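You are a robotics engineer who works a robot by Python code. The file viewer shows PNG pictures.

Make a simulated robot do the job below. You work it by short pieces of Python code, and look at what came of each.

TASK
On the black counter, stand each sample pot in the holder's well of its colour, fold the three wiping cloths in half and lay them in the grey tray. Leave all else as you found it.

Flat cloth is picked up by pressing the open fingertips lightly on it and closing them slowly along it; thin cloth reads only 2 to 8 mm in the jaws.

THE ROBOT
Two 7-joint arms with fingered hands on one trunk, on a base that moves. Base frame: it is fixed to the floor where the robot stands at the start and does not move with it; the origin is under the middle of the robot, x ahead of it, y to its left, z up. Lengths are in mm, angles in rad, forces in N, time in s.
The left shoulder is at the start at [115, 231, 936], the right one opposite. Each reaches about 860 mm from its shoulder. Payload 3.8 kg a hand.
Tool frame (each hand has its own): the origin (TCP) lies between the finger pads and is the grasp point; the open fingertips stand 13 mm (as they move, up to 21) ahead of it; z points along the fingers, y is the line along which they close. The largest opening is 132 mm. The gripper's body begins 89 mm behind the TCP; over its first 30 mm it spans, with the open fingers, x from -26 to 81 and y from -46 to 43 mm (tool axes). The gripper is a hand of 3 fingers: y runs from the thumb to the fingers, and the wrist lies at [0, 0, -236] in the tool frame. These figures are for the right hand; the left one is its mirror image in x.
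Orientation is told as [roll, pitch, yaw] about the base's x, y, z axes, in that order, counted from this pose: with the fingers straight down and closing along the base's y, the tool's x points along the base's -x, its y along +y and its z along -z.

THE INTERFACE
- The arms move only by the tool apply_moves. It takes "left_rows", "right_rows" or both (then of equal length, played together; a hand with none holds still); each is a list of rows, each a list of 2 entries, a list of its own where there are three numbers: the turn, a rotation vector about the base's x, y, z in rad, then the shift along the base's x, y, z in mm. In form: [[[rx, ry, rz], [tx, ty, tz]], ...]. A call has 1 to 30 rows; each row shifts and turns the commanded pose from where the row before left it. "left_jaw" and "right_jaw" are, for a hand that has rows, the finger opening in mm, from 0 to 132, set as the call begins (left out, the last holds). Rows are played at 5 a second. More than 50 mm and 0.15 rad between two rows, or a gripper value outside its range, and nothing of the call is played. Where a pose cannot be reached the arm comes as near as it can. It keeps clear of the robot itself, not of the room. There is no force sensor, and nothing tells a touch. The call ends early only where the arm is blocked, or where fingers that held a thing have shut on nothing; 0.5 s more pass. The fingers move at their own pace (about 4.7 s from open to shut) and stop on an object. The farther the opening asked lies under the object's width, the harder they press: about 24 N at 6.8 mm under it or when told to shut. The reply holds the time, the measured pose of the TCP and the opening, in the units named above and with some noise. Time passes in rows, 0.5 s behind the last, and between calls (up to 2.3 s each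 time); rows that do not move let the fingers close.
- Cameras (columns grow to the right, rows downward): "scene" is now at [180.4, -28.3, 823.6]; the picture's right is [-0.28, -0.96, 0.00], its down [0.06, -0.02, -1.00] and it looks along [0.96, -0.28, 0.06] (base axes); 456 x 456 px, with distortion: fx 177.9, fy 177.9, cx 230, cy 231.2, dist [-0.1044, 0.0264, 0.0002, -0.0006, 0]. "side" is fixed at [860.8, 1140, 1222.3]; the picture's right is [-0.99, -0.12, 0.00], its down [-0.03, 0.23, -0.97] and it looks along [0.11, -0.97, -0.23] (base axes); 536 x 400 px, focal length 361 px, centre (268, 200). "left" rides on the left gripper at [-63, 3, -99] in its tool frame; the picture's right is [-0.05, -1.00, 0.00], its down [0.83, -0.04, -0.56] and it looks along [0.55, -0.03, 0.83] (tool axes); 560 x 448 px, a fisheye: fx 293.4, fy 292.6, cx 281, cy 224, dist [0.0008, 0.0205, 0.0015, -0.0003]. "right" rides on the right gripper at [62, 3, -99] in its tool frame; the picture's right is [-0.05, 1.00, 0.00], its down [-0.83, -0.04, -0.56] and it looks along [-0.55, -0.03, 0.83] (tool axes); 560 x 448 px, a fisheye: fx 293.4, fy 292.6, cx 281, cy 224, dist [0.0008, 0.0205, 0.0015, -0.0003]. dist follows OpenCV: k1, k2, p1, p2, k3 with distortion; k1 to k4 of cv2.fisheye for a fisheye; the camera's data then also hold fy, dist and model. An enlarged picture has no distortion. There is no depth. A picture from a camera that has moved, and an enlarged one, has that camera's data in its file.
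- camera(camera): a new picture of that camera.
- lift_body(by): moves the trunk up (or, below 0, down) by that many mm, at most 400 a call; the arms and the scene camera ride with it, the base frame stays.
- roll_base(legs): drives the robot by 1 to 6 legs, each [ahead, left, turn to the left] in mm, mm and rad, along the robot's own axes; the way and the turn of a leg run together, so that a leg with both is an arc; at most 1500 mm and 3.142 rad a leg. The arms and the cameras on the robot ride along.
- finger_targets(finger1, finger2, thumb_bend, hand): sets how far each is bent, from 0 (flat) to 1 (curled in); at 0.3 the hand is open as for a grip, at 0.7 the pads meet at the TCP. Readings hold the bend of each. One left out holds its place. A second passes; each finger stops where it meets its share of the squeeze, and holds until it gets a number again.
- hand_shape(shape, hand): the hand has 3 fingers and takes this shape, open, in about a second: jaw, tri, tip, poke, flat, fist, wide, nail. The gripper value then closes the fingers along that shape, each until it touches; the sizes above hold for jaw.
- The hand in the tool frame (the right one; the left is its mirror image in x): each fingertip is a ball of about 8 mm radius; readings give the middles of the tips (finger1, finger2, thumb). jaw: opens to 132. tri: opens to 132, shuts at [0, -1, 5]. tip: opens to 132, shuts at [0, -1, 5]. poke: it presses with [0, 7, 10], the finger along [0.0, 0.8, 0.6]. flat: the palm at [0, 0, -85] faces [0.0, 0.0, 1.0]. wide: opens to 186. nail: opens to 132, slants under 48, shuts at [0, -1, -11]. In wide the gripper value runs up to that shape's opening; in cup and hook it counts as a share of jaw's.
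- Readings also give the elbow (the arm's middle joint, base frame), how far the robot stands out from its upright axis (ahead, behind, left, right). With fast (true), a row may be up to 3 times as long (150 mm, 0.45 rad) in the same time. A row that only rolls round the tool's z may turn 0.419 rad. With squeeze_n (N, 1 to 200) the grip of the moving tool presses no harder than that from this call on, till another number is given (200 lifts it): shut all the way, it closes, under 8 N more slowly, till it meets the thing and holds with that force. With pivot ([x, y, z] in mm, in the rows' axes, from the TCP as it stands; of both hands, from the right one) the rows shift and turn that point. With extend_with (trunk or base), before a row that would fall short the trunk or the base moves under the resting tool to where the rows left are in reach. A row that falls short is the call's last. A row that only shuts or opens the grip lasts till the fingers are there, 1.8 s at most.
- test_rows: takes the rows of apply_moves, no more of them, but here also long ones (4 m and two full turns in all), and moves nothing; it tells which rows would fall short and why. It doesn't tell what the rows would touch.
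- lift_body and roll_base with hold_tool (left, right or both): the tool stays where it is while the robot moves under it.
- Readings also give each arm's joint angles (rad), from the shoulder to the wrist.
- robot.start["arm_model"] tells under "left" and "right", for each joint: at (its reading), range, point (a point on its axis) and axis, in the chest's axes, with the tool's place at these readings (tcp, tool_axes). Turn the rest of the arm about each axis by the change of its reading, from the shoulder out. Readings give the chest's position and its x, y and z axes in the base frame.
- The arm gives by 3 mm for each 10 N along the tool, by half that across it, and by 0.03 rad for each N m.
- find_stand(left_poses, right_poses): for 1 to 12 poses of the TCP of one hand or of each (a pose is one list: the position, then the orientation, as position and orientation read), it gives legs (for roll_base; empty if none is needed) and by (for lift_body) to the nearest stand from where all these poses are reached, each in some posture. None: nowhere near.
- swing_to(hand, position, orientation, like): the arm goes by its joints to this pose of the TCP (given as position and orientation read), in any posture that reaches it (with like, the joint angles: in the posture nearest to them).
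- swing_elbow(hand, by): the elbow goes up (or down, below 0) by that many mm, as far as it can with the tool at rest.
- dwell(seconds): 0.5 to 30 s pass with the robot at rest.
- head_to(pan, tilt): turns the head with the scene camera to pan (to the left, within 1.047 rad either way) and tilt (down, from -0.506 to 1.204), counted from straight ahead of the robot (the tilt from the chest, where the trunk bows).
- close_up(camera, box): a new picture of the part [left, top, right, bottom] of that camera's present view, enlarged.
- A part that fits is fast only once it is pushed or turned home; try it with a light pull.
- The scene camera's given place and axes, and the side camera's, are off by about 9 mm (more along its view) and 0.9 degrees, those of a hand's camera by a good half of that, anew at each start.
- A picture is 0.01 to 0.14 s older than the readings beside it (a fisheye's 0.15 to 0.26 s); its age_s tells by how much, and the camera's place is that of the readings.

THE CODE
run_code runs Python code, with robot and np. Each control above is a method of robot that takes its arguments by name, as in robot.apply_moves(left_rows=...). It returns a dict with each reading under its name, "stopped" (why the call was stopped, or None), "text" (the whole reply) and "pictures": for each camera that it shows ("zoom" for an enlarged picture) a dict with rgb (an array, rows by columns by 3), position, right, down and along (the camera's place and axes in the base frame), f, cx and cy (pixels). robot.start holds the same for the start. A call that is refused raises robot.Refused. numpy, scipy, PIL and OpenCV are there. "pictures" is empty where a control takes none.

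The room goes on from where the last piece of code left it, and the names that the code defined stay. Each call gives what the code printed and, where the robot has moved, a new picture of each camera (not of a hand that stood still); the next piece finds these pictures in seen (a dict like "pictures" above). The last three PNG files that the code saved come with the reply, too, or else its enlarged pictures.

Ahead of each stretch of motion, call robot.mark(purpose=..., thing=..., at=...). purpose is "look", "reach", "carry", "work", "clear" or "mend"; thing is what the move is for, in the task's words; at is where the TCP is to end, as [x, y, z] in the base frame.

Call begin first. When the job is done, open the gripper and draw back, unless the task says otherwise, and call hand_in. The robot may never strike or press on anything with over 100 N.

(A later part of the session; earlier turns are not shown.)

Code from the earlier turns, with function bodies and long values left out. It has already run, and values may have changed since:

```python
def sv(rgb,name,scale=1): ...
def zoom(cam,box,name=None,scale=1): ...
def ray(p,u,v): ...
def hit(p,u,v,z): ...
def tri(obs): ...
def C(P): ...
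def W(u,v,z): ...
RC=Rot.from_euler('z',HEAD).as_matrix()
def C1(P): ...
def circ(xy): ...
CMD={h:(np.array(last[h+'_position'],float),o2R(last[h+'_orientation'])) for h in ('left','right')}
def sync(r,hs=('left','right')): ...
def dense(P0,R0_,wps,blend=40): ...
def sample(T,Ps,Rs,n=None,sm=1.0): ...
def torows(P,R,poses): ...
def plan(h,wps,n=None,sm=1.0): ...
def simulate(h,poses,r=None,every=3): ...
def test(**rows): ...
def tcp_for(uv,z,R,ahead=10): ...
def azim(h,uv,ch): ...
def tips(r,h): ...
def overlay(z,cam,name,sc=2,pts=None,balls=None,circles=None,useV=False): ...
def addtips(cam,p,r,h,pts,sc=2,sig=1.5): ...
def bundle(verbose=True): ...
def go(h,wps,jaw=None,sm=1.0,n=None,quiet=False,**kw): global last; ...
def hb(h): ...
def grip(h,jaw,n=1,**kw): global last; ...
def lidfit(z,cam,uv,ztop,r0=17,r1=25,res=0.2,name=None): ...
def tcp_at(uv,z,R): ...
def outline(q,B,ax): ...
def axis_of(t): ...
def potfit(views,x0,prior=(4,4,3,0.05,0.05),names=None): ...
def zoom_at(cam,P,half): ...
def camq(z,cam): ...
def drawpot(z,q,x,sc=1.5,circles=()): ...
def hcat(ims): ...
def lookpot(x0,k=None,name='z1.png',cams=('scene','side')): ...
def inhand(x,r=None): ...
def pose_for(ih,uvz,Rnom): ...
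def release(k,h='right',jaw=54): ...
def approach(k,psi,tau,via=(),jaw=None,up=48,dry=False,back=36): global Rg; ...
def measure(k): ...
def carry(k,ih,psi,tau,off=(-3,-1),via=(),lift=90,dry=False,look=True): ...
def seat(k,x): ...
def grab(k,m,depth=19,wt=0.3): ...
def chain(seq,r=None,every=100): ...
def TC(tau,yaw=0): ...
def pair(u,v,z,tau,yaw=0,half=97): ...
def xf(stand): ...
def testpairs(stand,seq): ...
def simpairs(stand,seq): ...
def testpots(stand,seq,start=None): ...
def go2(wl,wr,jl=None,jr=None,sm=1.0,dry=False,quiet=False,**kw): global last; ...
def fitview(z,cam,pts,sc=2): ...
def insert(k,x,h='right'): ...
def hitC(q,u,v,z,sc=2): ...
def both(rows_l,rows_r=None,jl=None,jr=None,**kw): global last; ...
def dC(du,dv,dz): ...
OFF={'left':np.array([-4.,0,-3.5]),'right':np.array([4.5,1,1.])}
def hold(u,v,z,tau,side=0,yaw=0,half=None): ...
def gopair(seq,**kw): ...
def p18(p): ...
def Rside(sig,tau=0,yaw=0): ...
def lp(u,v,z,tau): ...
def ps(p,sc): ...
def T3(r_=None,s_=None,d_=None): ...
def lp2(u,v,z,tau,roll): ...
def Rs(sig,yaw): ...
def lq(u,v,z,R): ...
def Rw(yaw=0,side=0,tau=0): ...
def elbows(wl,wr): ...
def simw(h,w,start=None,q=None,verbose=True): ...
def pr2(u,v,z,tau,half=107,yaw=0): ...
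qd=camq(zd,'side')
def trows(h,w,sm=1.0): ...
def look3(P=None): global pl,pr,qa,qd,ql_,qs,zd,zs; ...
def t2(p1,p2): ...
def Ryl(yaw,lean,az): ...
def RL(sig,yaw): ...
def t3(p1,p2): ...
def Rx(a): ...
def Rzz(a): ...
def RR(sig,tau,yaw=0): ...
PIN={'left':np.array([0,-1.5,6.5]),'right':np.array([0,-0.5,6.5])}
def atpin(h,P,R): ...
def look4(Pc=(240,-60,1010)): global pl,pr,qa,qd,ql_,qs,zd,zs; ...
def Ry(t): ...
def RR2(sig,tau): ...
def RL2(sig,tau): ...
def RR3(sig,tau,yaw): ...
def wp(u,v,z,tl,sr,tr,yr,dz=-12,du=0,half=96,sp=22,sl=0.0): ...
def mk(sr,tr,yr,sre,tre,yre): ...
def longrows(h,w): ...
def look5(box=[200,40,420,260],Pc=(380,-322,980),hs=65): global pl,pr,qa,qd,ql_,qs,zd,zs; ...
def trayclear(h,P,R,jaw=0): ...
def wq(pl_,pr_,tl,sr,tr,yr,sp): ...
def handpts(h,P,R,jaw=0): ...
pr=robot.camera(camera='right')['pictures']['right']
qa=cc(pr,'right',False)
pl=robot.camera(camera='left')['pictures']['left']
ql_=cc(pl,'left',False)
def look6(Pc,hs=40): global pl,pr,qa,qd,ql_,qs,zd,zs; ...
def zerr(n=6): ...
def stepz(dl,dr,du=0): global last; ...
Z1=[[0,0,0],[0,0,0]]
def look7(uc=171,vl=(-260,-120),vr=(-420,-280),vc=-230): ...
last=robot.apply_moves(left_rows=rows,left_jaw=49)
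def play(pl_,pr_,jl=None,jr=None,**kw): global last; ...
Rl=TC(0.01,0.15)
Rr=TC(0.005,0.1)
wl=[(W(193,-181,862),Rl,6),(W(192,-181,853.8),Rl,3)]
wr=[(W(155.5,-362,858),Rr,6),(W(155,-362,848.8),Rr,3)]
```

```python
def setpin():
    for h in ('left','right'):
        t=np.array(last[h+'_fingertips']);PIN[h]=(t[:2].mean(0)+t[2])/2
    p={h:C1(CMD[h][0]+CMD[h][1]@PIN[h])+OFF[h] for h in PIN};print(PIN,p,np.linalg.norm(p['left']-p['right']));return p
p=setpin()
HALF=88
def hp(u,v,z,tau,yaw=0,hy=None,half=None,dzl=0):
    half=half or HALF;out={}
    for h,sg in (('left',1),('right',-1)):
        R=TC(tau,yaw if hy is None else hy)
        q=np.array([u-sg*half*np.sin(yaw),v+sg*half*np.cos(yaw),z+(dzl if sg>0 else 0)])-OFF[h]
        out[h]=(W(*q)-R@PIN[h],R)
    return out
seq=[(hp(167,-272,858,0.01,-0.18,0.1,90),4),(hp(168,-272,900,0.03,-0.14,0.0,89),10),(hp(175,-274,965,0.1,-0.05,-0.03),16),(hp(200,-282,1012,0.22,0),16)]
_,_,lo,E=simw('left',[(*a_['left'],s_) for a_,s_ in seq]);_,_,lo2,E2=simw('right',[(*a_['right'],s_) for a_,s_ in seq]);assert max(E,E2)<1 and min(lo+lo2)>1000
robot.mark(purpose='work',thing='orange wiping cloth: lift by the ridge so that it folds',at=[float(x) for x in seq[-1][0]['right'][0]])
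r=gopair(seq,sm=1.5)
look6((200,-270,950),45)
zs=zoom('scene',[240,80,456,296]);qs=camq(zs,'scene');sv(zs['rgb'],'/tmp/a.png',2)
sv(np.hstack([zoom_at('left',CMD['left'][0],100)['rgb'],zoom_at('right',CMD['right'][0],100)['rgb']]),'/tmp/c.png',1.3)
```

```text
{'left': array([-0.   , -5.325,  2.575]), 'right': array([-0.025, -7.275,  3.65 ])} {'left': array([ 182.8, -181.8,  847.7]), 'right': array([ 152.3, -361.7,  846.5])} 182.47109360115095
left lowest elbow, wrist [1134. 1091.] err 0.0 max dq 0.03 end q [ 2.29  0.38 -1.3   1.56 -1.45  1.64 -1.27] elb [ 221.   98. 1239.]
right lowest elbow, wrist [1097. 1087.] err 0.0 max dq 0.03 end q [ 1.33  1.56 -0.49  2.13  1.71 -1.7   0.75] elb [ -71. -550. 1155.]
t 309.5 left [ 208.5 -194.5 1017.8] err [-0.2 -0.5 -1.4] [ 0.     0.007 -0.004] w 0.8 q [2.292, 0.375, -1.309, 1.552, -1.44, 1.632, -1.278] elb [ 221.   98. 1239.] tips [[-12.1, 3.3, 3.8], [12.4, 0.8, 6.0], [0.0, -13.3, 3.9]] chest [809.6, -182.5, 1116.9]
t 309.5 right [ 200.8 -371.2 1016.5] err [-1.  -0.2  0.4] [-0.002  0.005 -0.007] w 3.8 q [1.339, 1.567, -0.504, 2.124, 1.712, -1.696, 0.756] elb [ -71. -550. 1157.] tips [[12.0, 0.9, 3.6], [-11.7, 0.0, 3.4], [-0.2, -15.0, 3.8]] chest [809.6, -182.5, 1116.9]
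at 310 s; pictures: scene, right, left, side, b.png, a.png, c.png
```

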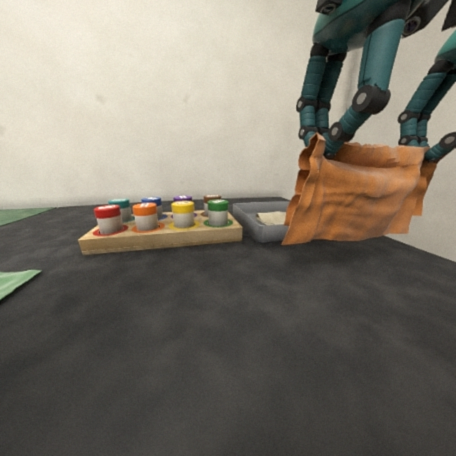

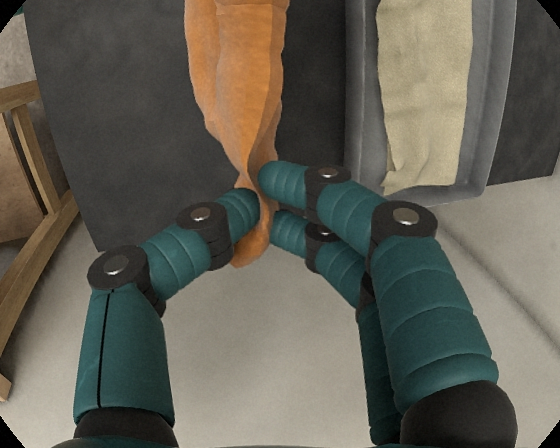

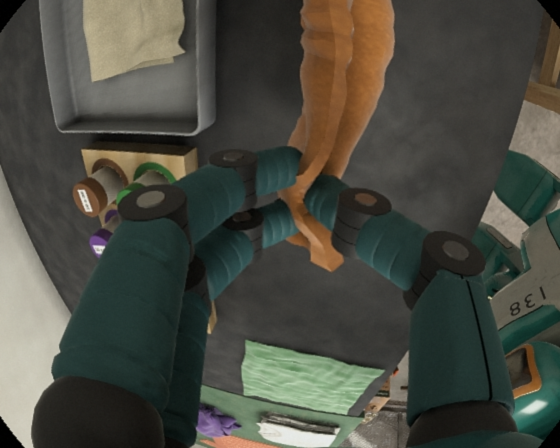

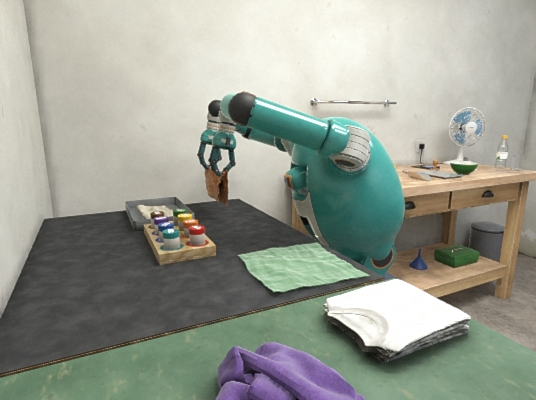

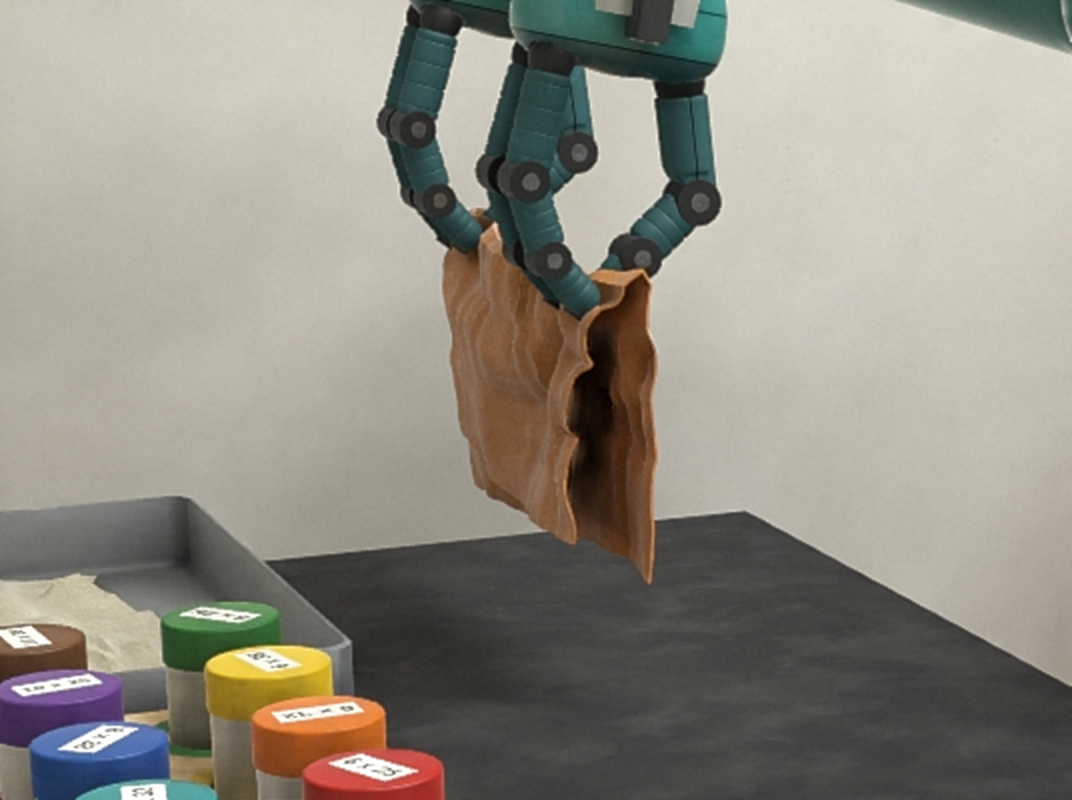

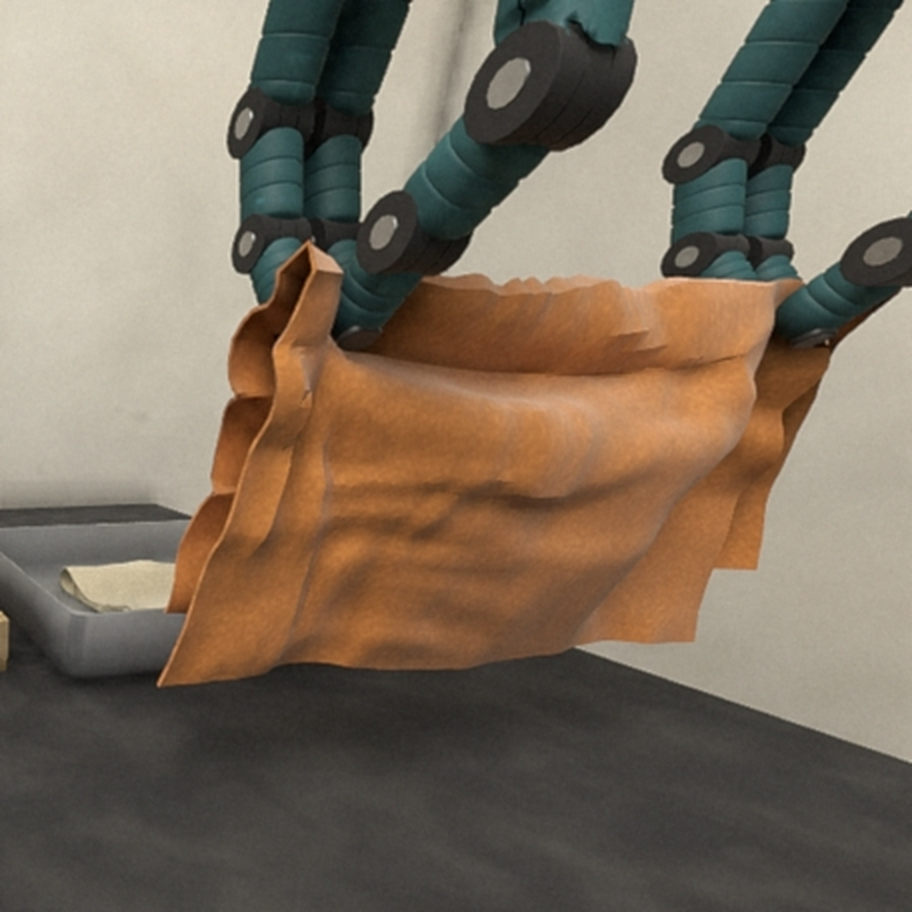

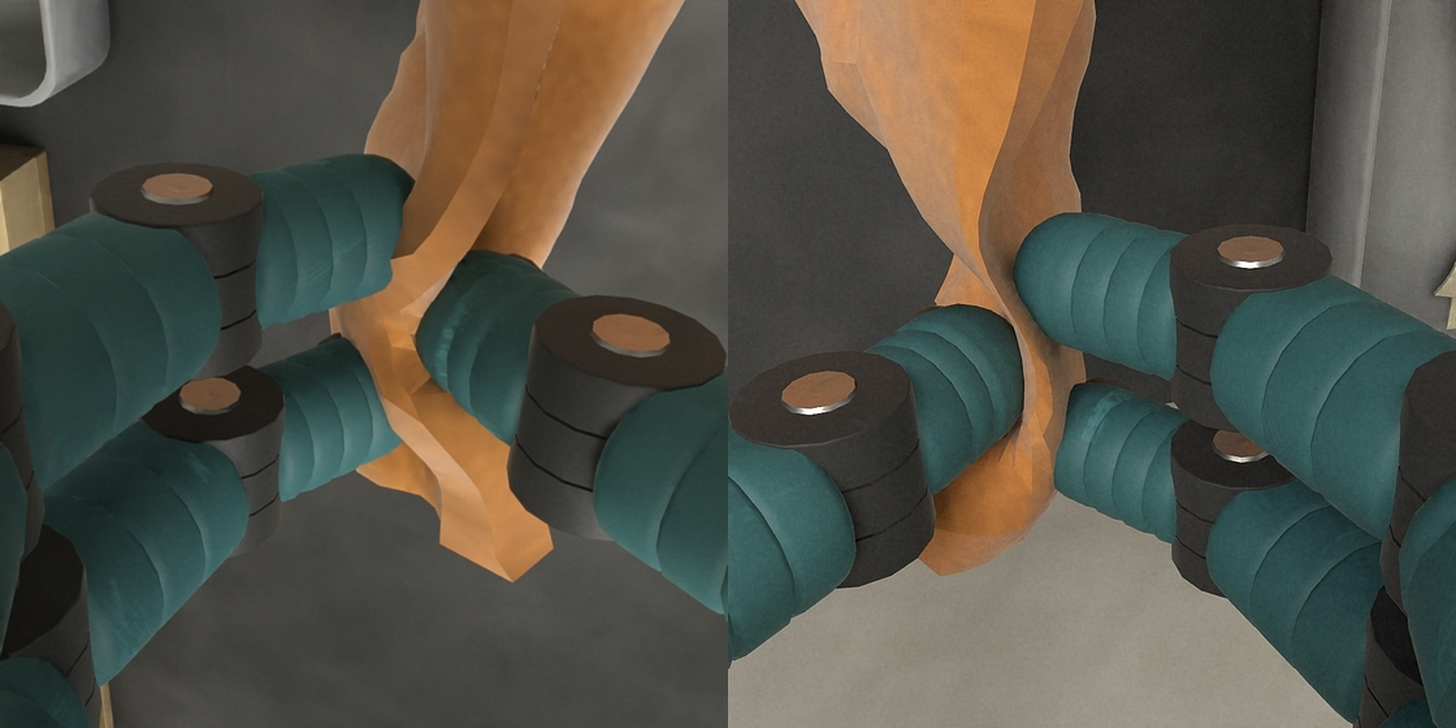

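```python
print('near-left',T3(None,(157,686),(651,584)))
print('far-left',T3(None,(166,612),(576,543)))
print('near-right?',T3(None,(695,641),(523,508)),T3(None,(695,641),(490,493)))
print('far-right',T3(None,(757,569),(473,484)))
print('fold left end',T3(None,(307,242),(643,270)))
for nm,p in dict(nr=(695,641),fr=(757,569),mid=(420,669)).items():
    o,d=ray(qs,*ps(p,2));print(nm,[C(o+d*(u-C1(o)[0])/(d@RC)[0]).tolist() for u in (185,200,215)])
```

```text
near-left (array([ 196.7, -146.6,  893.3]), [0.4, 0.4])
far-left (array([ 223. , -163.1,  909.6]), [0.7, 0.7])
near-right? (array([ 182.6, -370.6,  887.2]), [7.8, 7.8]) (array([ 192. , -390.7,  886.7]), [3.0, 3.0])
far-right (array([ 194.5, -409.4,  902.1]), [17.1, 17.1])
fold left end (array([ 188.8, -168.9, 1021.4]), [0.4, 0.4])
nr [[185.0, -377.0, 894.0], [200.0, -407.0, 885.0], [215.0, -438.0, 877.0]]
fr [[185.0, -394.0, 922.0], [200.0, -427.0, 916.0], [215.0, -459.0, 910.0]]
mid [[185.0, -241.0, 895.0], [200.0, -260.0, 887.0], [215.0, -279.0, 878.0]]
at 310 s; pictures: none, as the robot has not moved
```

```python
S1=[(hp(255,-312,1020,0.42),24),(hp(350,-327,1020,0.62),24),(hp(440,-329,1012,0.78),22),(hp(497,-329,994,0.85),16)]
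S2=[(hp(488,-329,975,0.85),8),(hp(472,-328,966,0.82),8),(hp(476,-315,957,0.8),8)]
S3=[(hp(440,-314,916,0.66),12),(hp(410,-314,884,0.52),12),(hp(397,-314,872,0.45),8)]
def chk(seq):
    _,_,lo,E=simw('left',[(*a_['left'],s_) for a_,s_ in seq]);_,_,lo2,E2=simw('right',[(*a_['right'],s_) for a_,s_ in seq]);return max(E,E2)<1 and min(lo+lo2)>1000
print(chk(S1+S2+S3))
print(robot.test_rows(left_rows=longrows('left',[(*a_['left'],s_) for a_,s_ in S1+S2+S3]),right_rows=longrows('right',[(*a_['right'],s_) for a_,s_ in S1+S2+S3]))['text'])
print([trayclear(h,*S3[-1][0][h],j) for h in ('left','right') for j in (0,24)])
```

```text
left lowest elbow, wrist [1145. 1093.] err 0.0 max dq 0.07 end q [ 2.08  0.18 -1.58  0.97 -1.79  1.31 -1.65] elb [ 220.   57. 1145.]
right lowest elbow, wrist [1056. 1090.] err 0.0 max dq 0.07 end q [ 1.28  1.15 -0.73  1.59  1.17 -1.3   0.48] elb [  17. -509. 1056.]
True
every row is in reach
left fingertips at the last pose, as now bent (base frame): [[1407.0, -78.0, 876.0], [1393.0, -59.0, 875.0], [1388.0, -76.0, 870.0]]
right fingertips at the last pose, as now bent (base frame): [[1483.0, -211.0, 874.0], [1496.0, -231.0, 874.0], [1477.0, -229.0, 868.0]]
[(np.float64(20.4), [340.0, -226.0, 903.0]), (np.float64(13.1), [333.0, -226.0, 899.0]), (np.float64(18.1), [336.0, -403.0, 903.0]), (np.float64(11.3), [329.0, -403.0, 900.0])]
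at 311 s; pictures: scene, side
```

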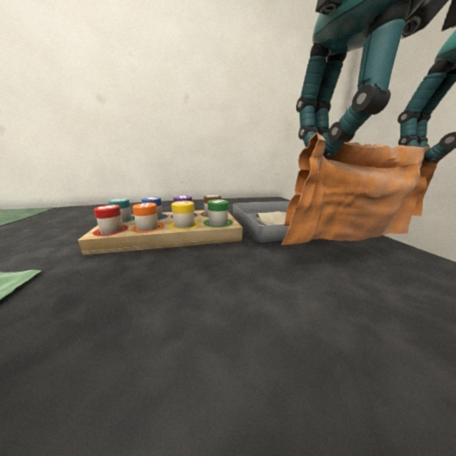

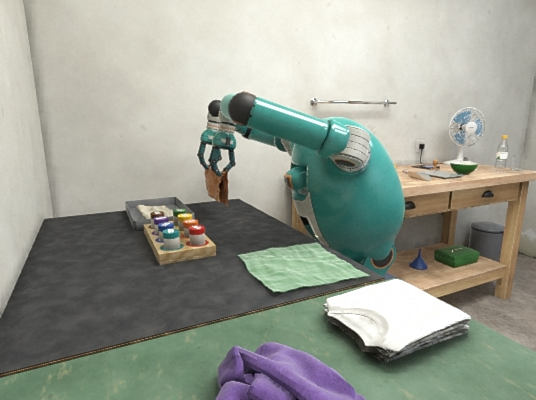

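```python
robot.mark(purpose='carry',thing='orange wiping cloth to the grey tray',at=[float(x) for x in S1[-1][0]['right'][0]])
r=gopair(S1,sm=2)
look5(box=[220,120,370,270],Pc=(470,-322,925),hs=34)
sv(np.hstack([pl['rgb'],pr['rgb']]),'/tmp/c.png',1.5)
```

```text
t 314.8 left [ 502.4 -241.5 1000.8] err [-0.2 -0.5 -2.4] [-0.002  0.007  0.004] w 0.8 q [2.22, 0.098, -1.642, 0.693, -1.983, 1.232, -1.731] elb [ 196.   27. 1178.] tips [[-12.1, 3.3, 3.8], [12.4, 0.8, 6.0], [0.5, -13.1, 3.7]] chest [810.0, -182.3, 1115.7]
t 314.8 right [ 493.4 -419.  1000.4] err [-1.2 -1.  -0.5] [-0.005  0.009 -0.008] w 3.8 q [1.401, 1.108, -0.634, 1.459, 1.038, -1.098, 0.419] elb [  42. -497. 1074.] tips [[12.0, 0.9, 3.6], [-12.1, 0.9, 5.4], [-0.2, -15.0, 3.8]] chest [810.0, -182.3, 1115.7]
at 315 s; pictures: scene, right, left, side, a.png, b.png, c.png
```

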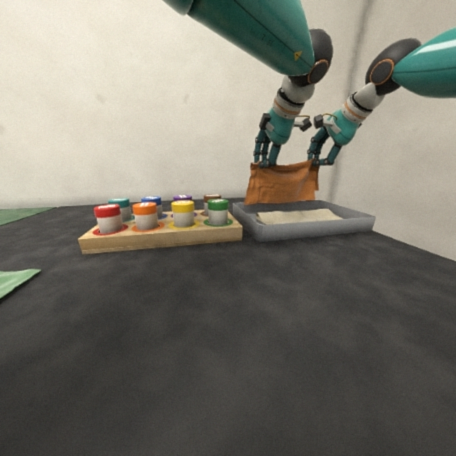

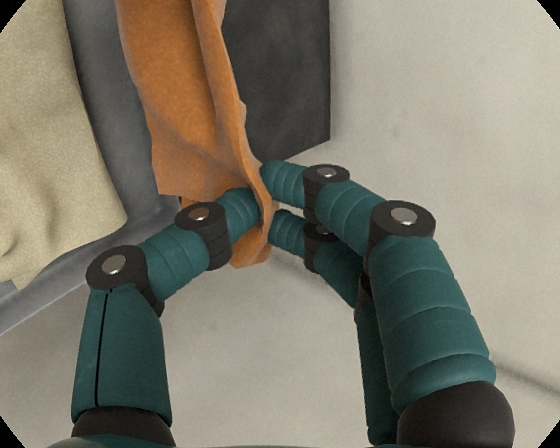

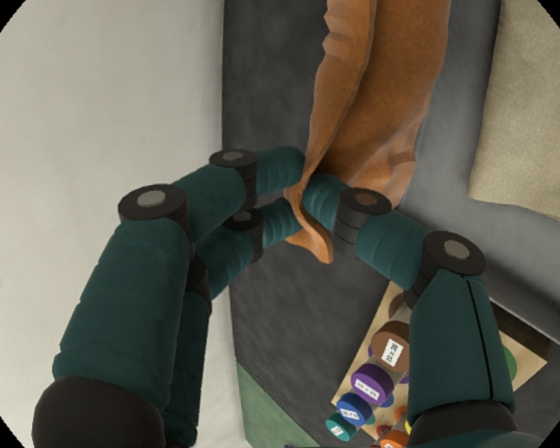

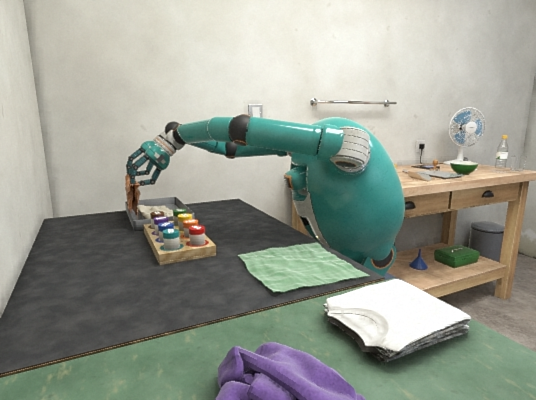

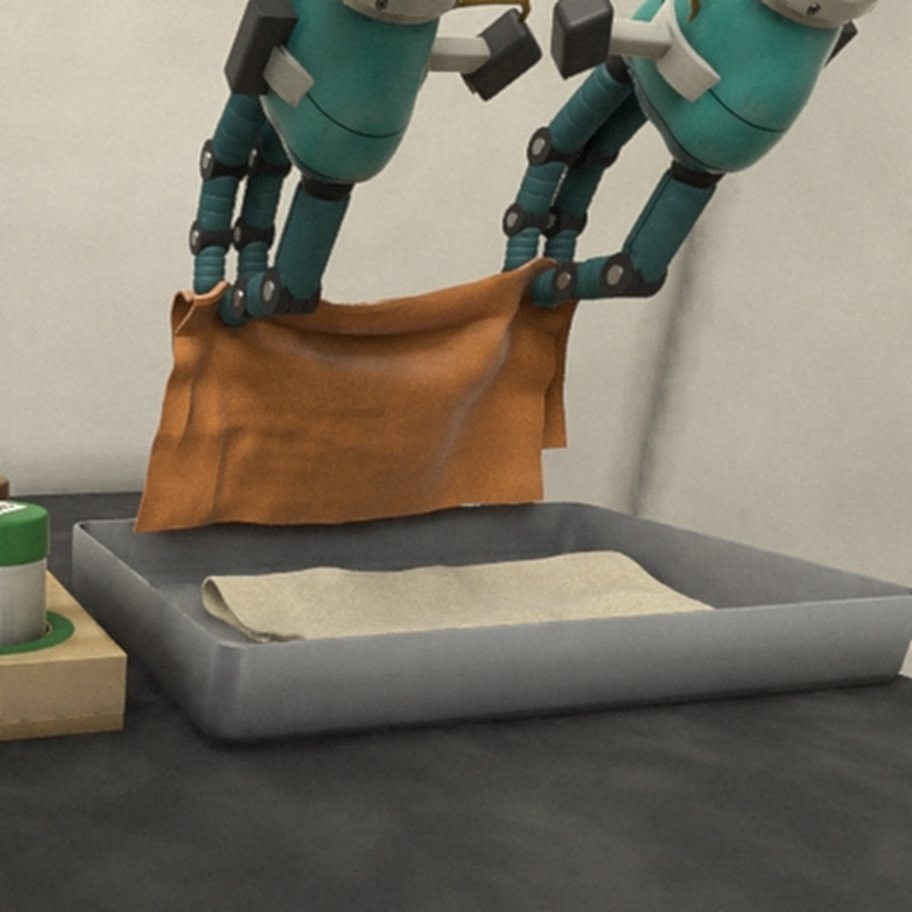

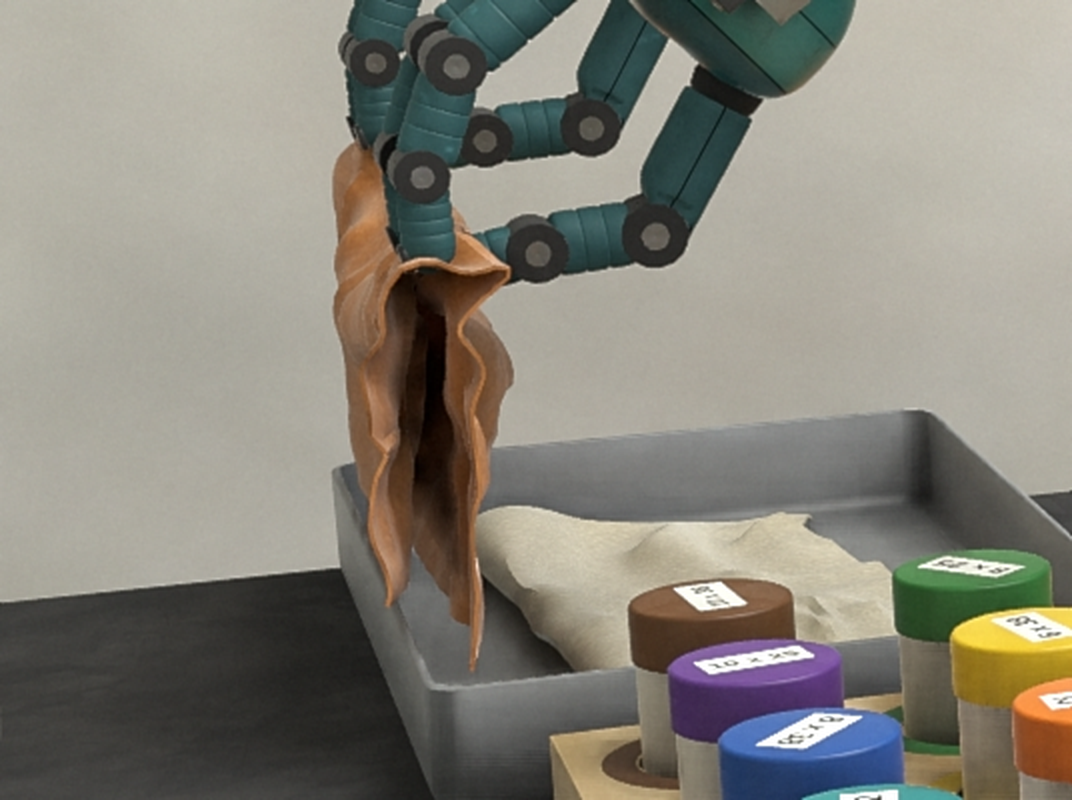

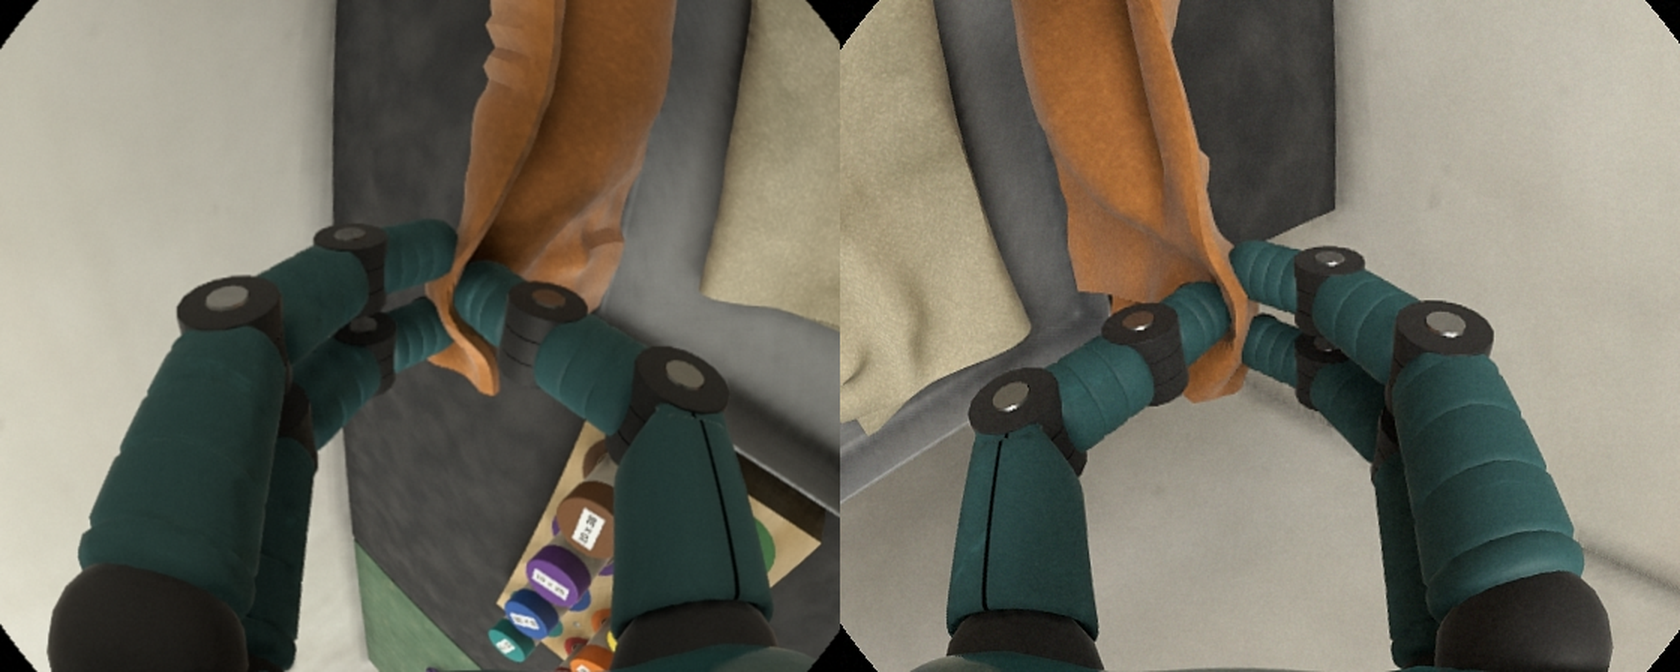

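```python
print('L left',T3(None,(133,532),(473,673)))
X,e=tri([(qs,*ps((543,499),2)),(qa,159,193)]);print('L right',C1(X),e)
X,e=tri([(qs,*ps((566,447),2)),(qa,181,197)]);print('S right?',C1(X),e)
o,d=ray(qd,*ps((388,607),2));print('S left',[C(o+d*(v-C1(o)[1])/(d@RC)[1]).tolist() for v in (-200,-215)])
o,d=ray(qs,*ps((566,447),2));print('S right',[C(o+d*(u-C1(o)[0])/(d@RC)[0]).tolist() for u in (490,505,520)])
X,e=tri([(qs,*ps((203,585),2)),(ql_,469,196)]);print('white fold left',C1(X),e)
X,e=tri([(qs,*ps((622,553),2)),(qa,127,221)]);print('white fold right',C1(X),e)
```

```text
L left (array([ 509.1, -200.6,  872.1]), [0.8, 0.8])
L right [ 493.5 -443.7  884.8] [2.6, 2.6]
S right? [ 493.  -444.2  913.7] [3.4, 3.4]
S left [[531.0, -200.0, 894.0], [530.0, -215.0, 890.0]]
S right [[490.0, -446.0, 914.0], [505.0, -459.0, 912.0], [520.0, -472.0, 910.0]]
white fold left [ 463.3 -221.6  855.6] [1.5, 1.5]
white fold right [ 466.3 -471.3  858. ] [3.5, 3.5]
at 315 s; pictures: none, as the robot has not moved
```

```python
def h2(l,r_,tau,sp,v=-329):
    return ({'left':hp(l[0],v,l[1],tau)['left'],'right':hp(r_[0],v,r_[1],tau)['right']},sp)
S2=[h2((489,968),(503,956),0.85,10),h2((474,957),(489,944),0.82,7,-327),h2((463,947),(484,926),0.78,7,-317)]
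assert chk(S2)
robot.mark(purpose='carry',thing='orange wiping cloth: lay its edges together in the grey tray',at=[float(x) for x in S2[-1][0]['right'][0]])
r=gopair(S2,sm=1)
look5(box=[220,130,370,280],Pc=(470,-322,895),hs=28)
sv(np.hstack([pl['rgb'],pr['rgb']]),'/tmp/c.png',1.5)
```

```text
left lowest elbow, wrist [1172. 1124.] err 0.0 max dq 0.04 end q [ 2.18  0.19 -1.66  0.96 -2.    1.27 -1.57] elb [ 214.   52. 1175.]
right lowest elbow, wrist [1048. 1101.] err 0.0 max dq 0.02 end q [ 1.31  1.08 -0.67  1.49  1.   -1.06  0.46] elb [  35. -495. 1048.]
t 317.7 left [ 469.7 -229.2  954.2] err [ 0.7 -0.2 -1.9] [0.006 0.003 0.002] w 0.8 q [2.176, 0.176, -1.663, 0.934, -1.991, 1.271, -1.581] elb [ 212.   49. 1174.] tips [[-12.1, 3.3, 3.8], [12.4, 0.8, 6.0], [0.5, -13.1, 3.7]] chest [809.5, -182.5, 1116.9]
t 317.7 right [ 481.2 -406.6  932.4] err [-0.9 -0.6 -0.3] [ 0.002  0.01  -0.004] w 3.8 q [1.316, 1.08, -0.682, 1.484, 1.005, -1.061, 0.463] elb [  35. -495. 1051.] tips [[12.0, 0.9, 3.6], [-12.1, 0.9, 5.4], [-0.2, -15.0, 3.8]] chest [809.5, -182.5, 1116.9]
at 318 s; pictures: scene, right, left, side, a.png, b.png, c.png
```

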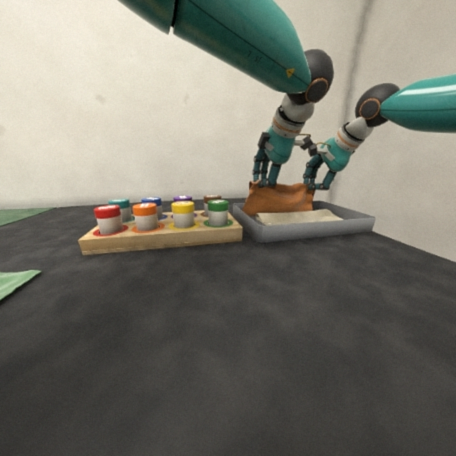

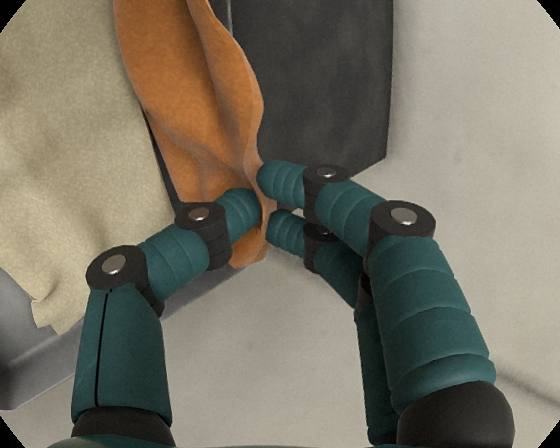

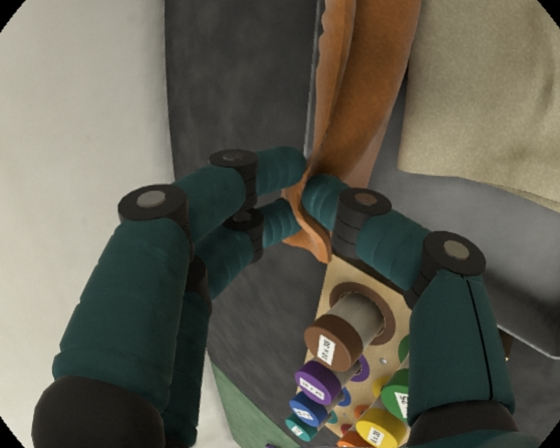

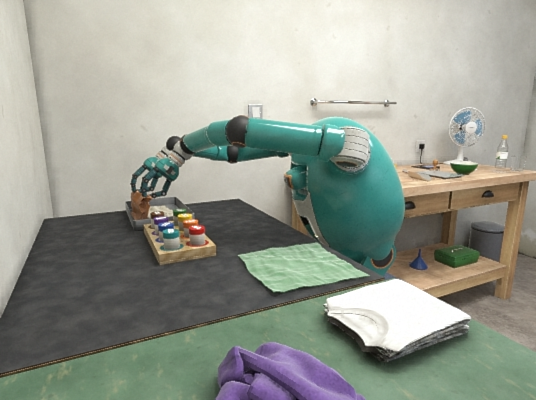

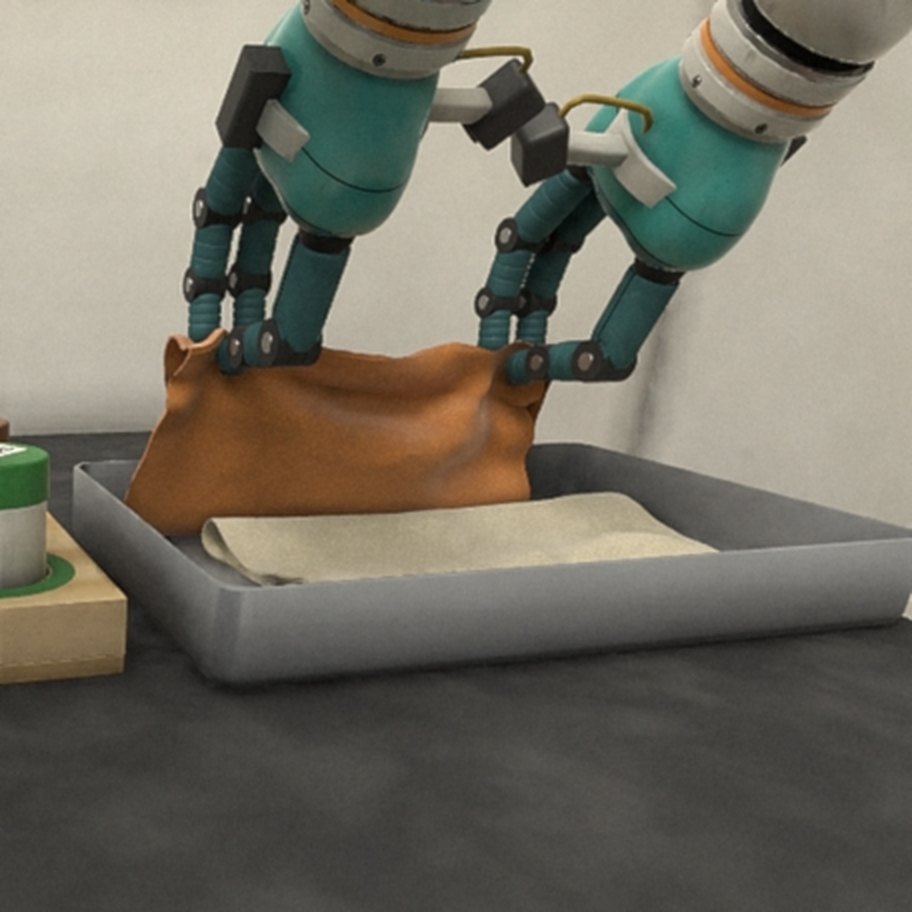

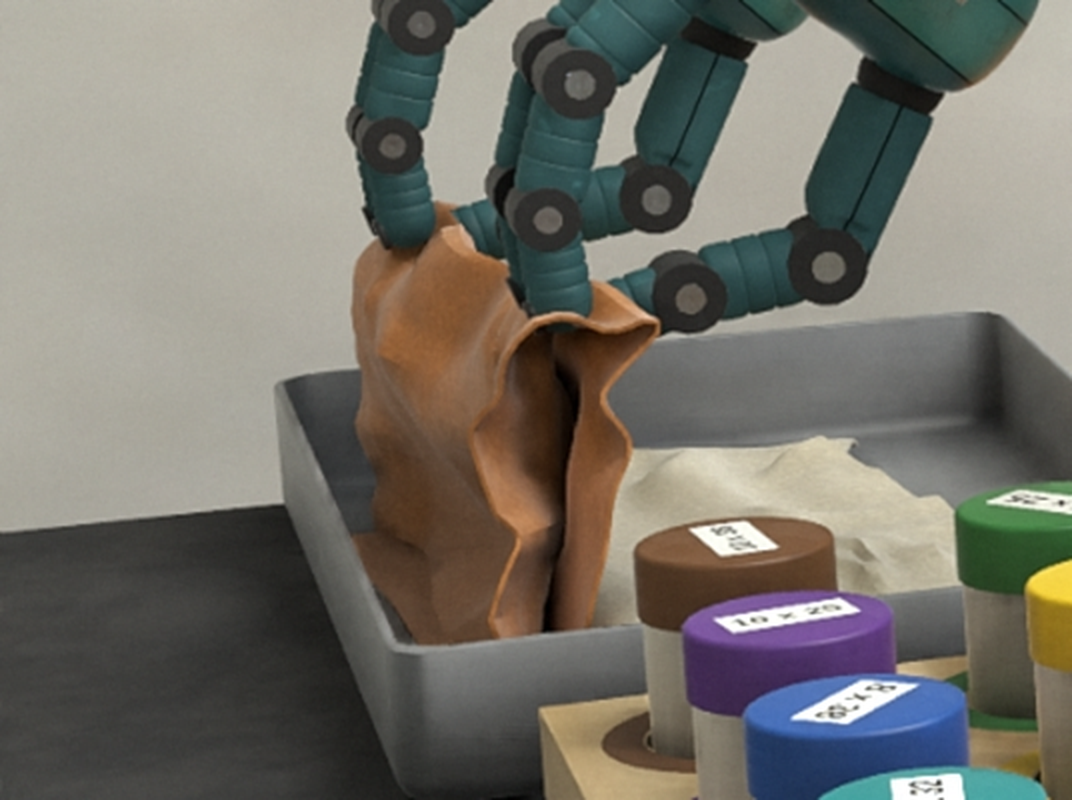

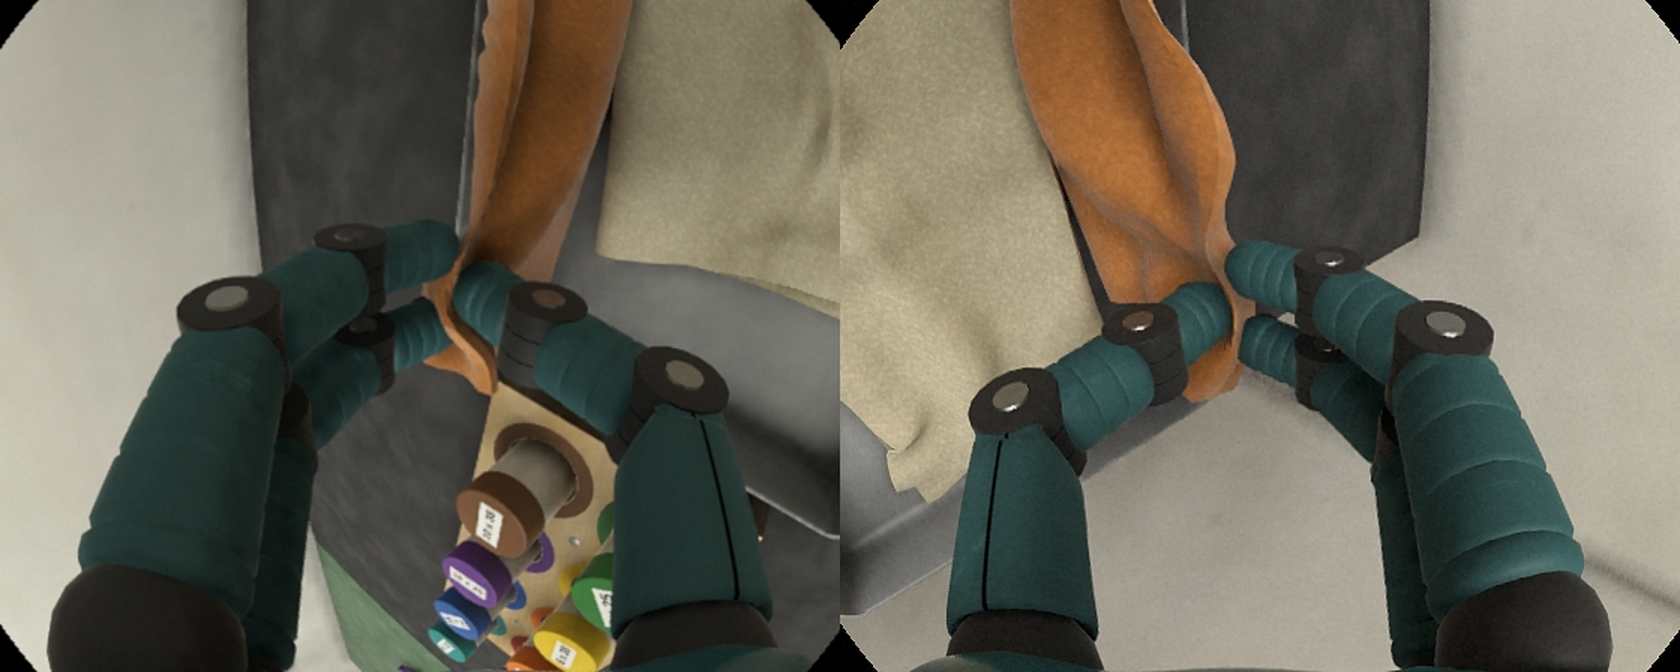

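```python
hb('left');hb('right')
z1=zoom_at('side',W(490,-330,865),14);q1=camq(z1,'side');sv(z1['rgb'],'/tmp/a.png',2)
zs=zoom('scene',[235,175,335,235]);qs=camq(zs,'scene');sv(zs['rgb'],'/tmp/b.png',2)
print(z1['rgb'].shape,zs['rgb'].shape)
```

```text
t 317.7 left [ 469.7 -229.2  954.2] err [ 0.7 -0.2 -1.9] [0.006 0.003 0.002] w 0.8 q [2.176, 0.176, -1.663, 0.934, -1.991, 1.271, -1.581] elb [ 212.   49. 1174.] tips [[-12.1, 3.3, 3.8], [12.4, 0.8, 6.0], [0.5, -13.1, 3.7]] chest [809.5, -182.5, 1116.9]
t 317.7 right [ 481.2 -406.6  932.4] err [-0.9 -0.6 -0.3] [ 0.002  0.01  -0.004] w 3.8 q [1.316, 1.08, -0.682, 1.484, 1.005, -1.061, 0.463] elb [  35. -495. 1051.] tips [[12.0, 0.9, 3.6], [-12.1, 0.9, 5.4], [-0.2, -15.0, 3.8]] chest [809.5, -182.5, 1116.9]
(400, 536, 3) (456, 456, 3)
at 318 s; pictures: a.png, b.png
```

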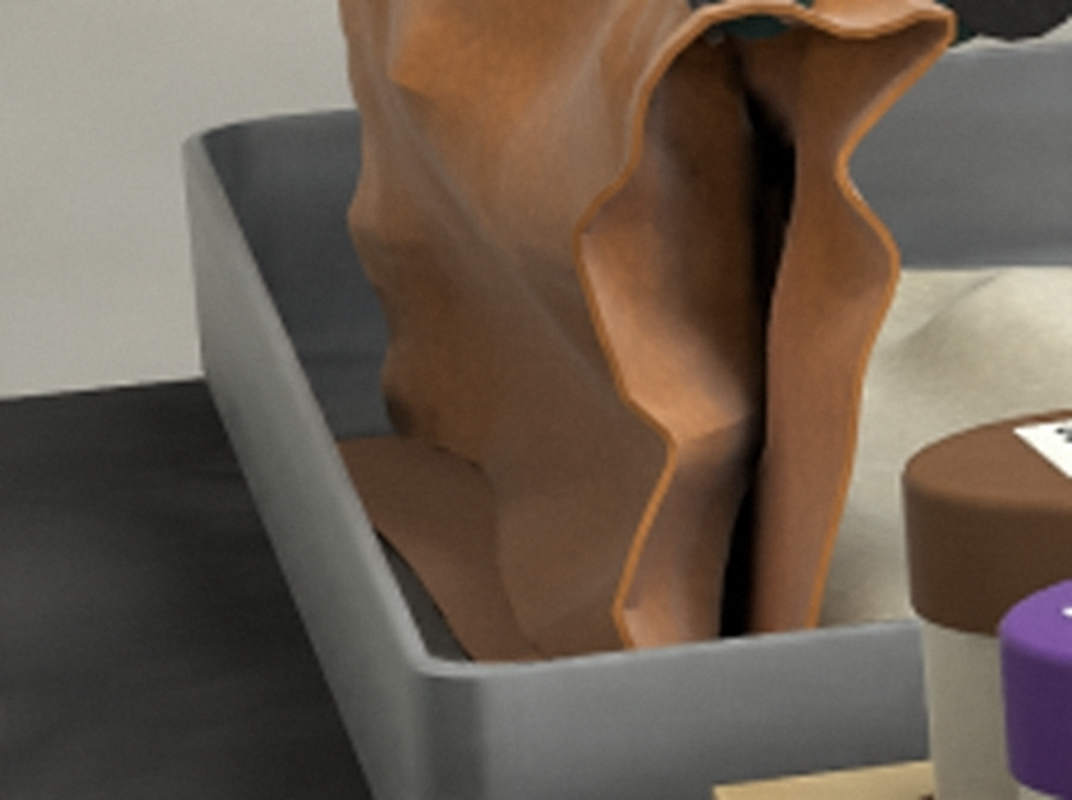

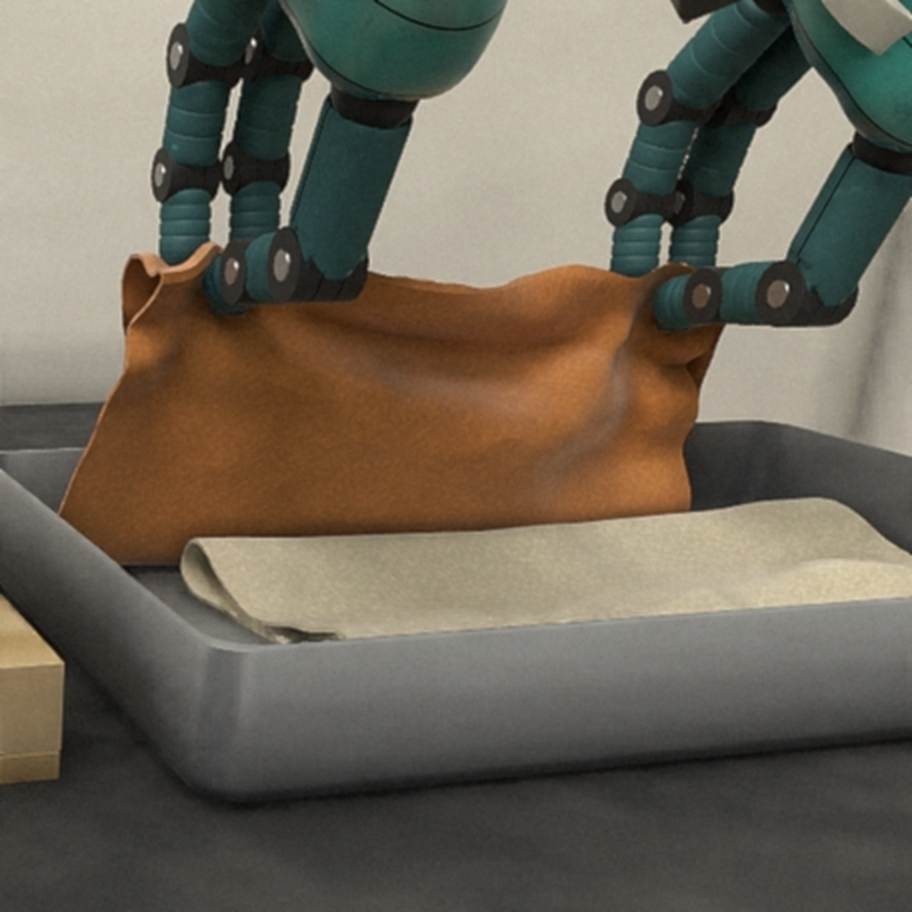

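```python
for p in ((338,441),(375,527),(420,585),(468,657)): print('L',C1(hit(q1,*ps(p,2),843)))
for p in ((400,432),(485,468),(497,540),(540,655)): print('S',C1(hit(q1,*ps(p,2),846)),C1(hit(q1,*ps(p,2),855)))
print('far wall foot',C1(hit(q1,*ps((310,358),2),841)))
```

```text
L [ 511.3 -420.7  843. ]
L [ 511.5 -370.3  843. ]
L [ 509.2 -336.9  843. ]
L [ 507.3 -297.7  843. ]
S [ 504. -410.  846.] [ 507.  -373.7  855. ]
S [ 495.5 -384.4  846. ] [ 498.7 -348.8  855. ]
S [ 498.4 -344.5  846. ] [ 501.5 -309.8  855. ]
S [ 499.9 -283.5  846. ] [ 502.9 -250.3  855. ]
far wall foot [ 509.6 -480.3  841. ]
at 318 s; pictures: none, as the robot has not moved
```

```python
S3=[h2((448,934),(467,916),0.74,8,-316),h2((426,906),(442,896),0.64,10,-316),h2((406,876),(416,873),0.52,8,-316)]
assert chk(S3)
print([trayclear(h,*S3[-1][0][h],j) for h in ('left','right') for j in (0,28)])
robot.mark(purpose='carry',thing='orange wiping cloth: lay it in the grey tray',at=[float(x) for x in S3[-1][0]['right'][0]])
r=gopair(S3,sm=1)
look5(box=[220,140,370,290],Pc=(440,-322,875),hs=28)
sv(np.hstack([pl['rgb'],pr['rgb']]),'/tmp/c.png',1.5)
```

```text
left lowest elbow, wrist [1147. 1089.] err 0.0 max dq 0.02 end q [ 2.09  0.18 -1.6   0.98 -1.85  1.3  -1.61] elb [ 219.   55. 1147.]
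right lowest elbow, wrist [1050. 1084.] err 0.0 max dq 0.02 end q [ 1.27  1.13 -0.72  1.57  1.13 -1.24  0.47] elb [  19. -506. 1051.]
[(np.float64(25.7), [347.0, -228.0, 902.0]), (np.float64(16.7), [339.0, -228.0, 898.0]), (np.float64(29.3), [353.0, -405.0, 900.0]), (np.float64(20.2), [345.0, -405.0, 896.0])]
t 320.7 left [ 413.5 -228.8  882.7] err [ 0.2 -0.8 -1.7] [0.002 0.    0.   ] w 0.8 q [2.086, 0.168, -1.604, 0.972, -1.852, 1.297, -1.609] elb [ 217.   53. 1146.] tips [[-12.1, 3.3, 3.8], [12.4, 0.8, 6.0], [-0.3, -13.5, 4.0]] chest [809.4, -182.6, 1116.9]
t 320.7 right [ 415.  -406.1  878.6] err [-1.  -1.1 -0.2] [-0.002  0.005 -0.005] w 3.8 q [1.267, 1.127, -0.71, 1.566, 1.121, -1.248, 0.469] elb [  20. -506. 1050.] tips [[12.0, 0.9, 3.6], [-12.1, 0.9, 5.4], [-0.2, -15.0, 3.8]] chest [809.4, -182.6, 1116.9]
at 321 s; pictures: scene, right, left, side, a.png, b.png, c.png
```

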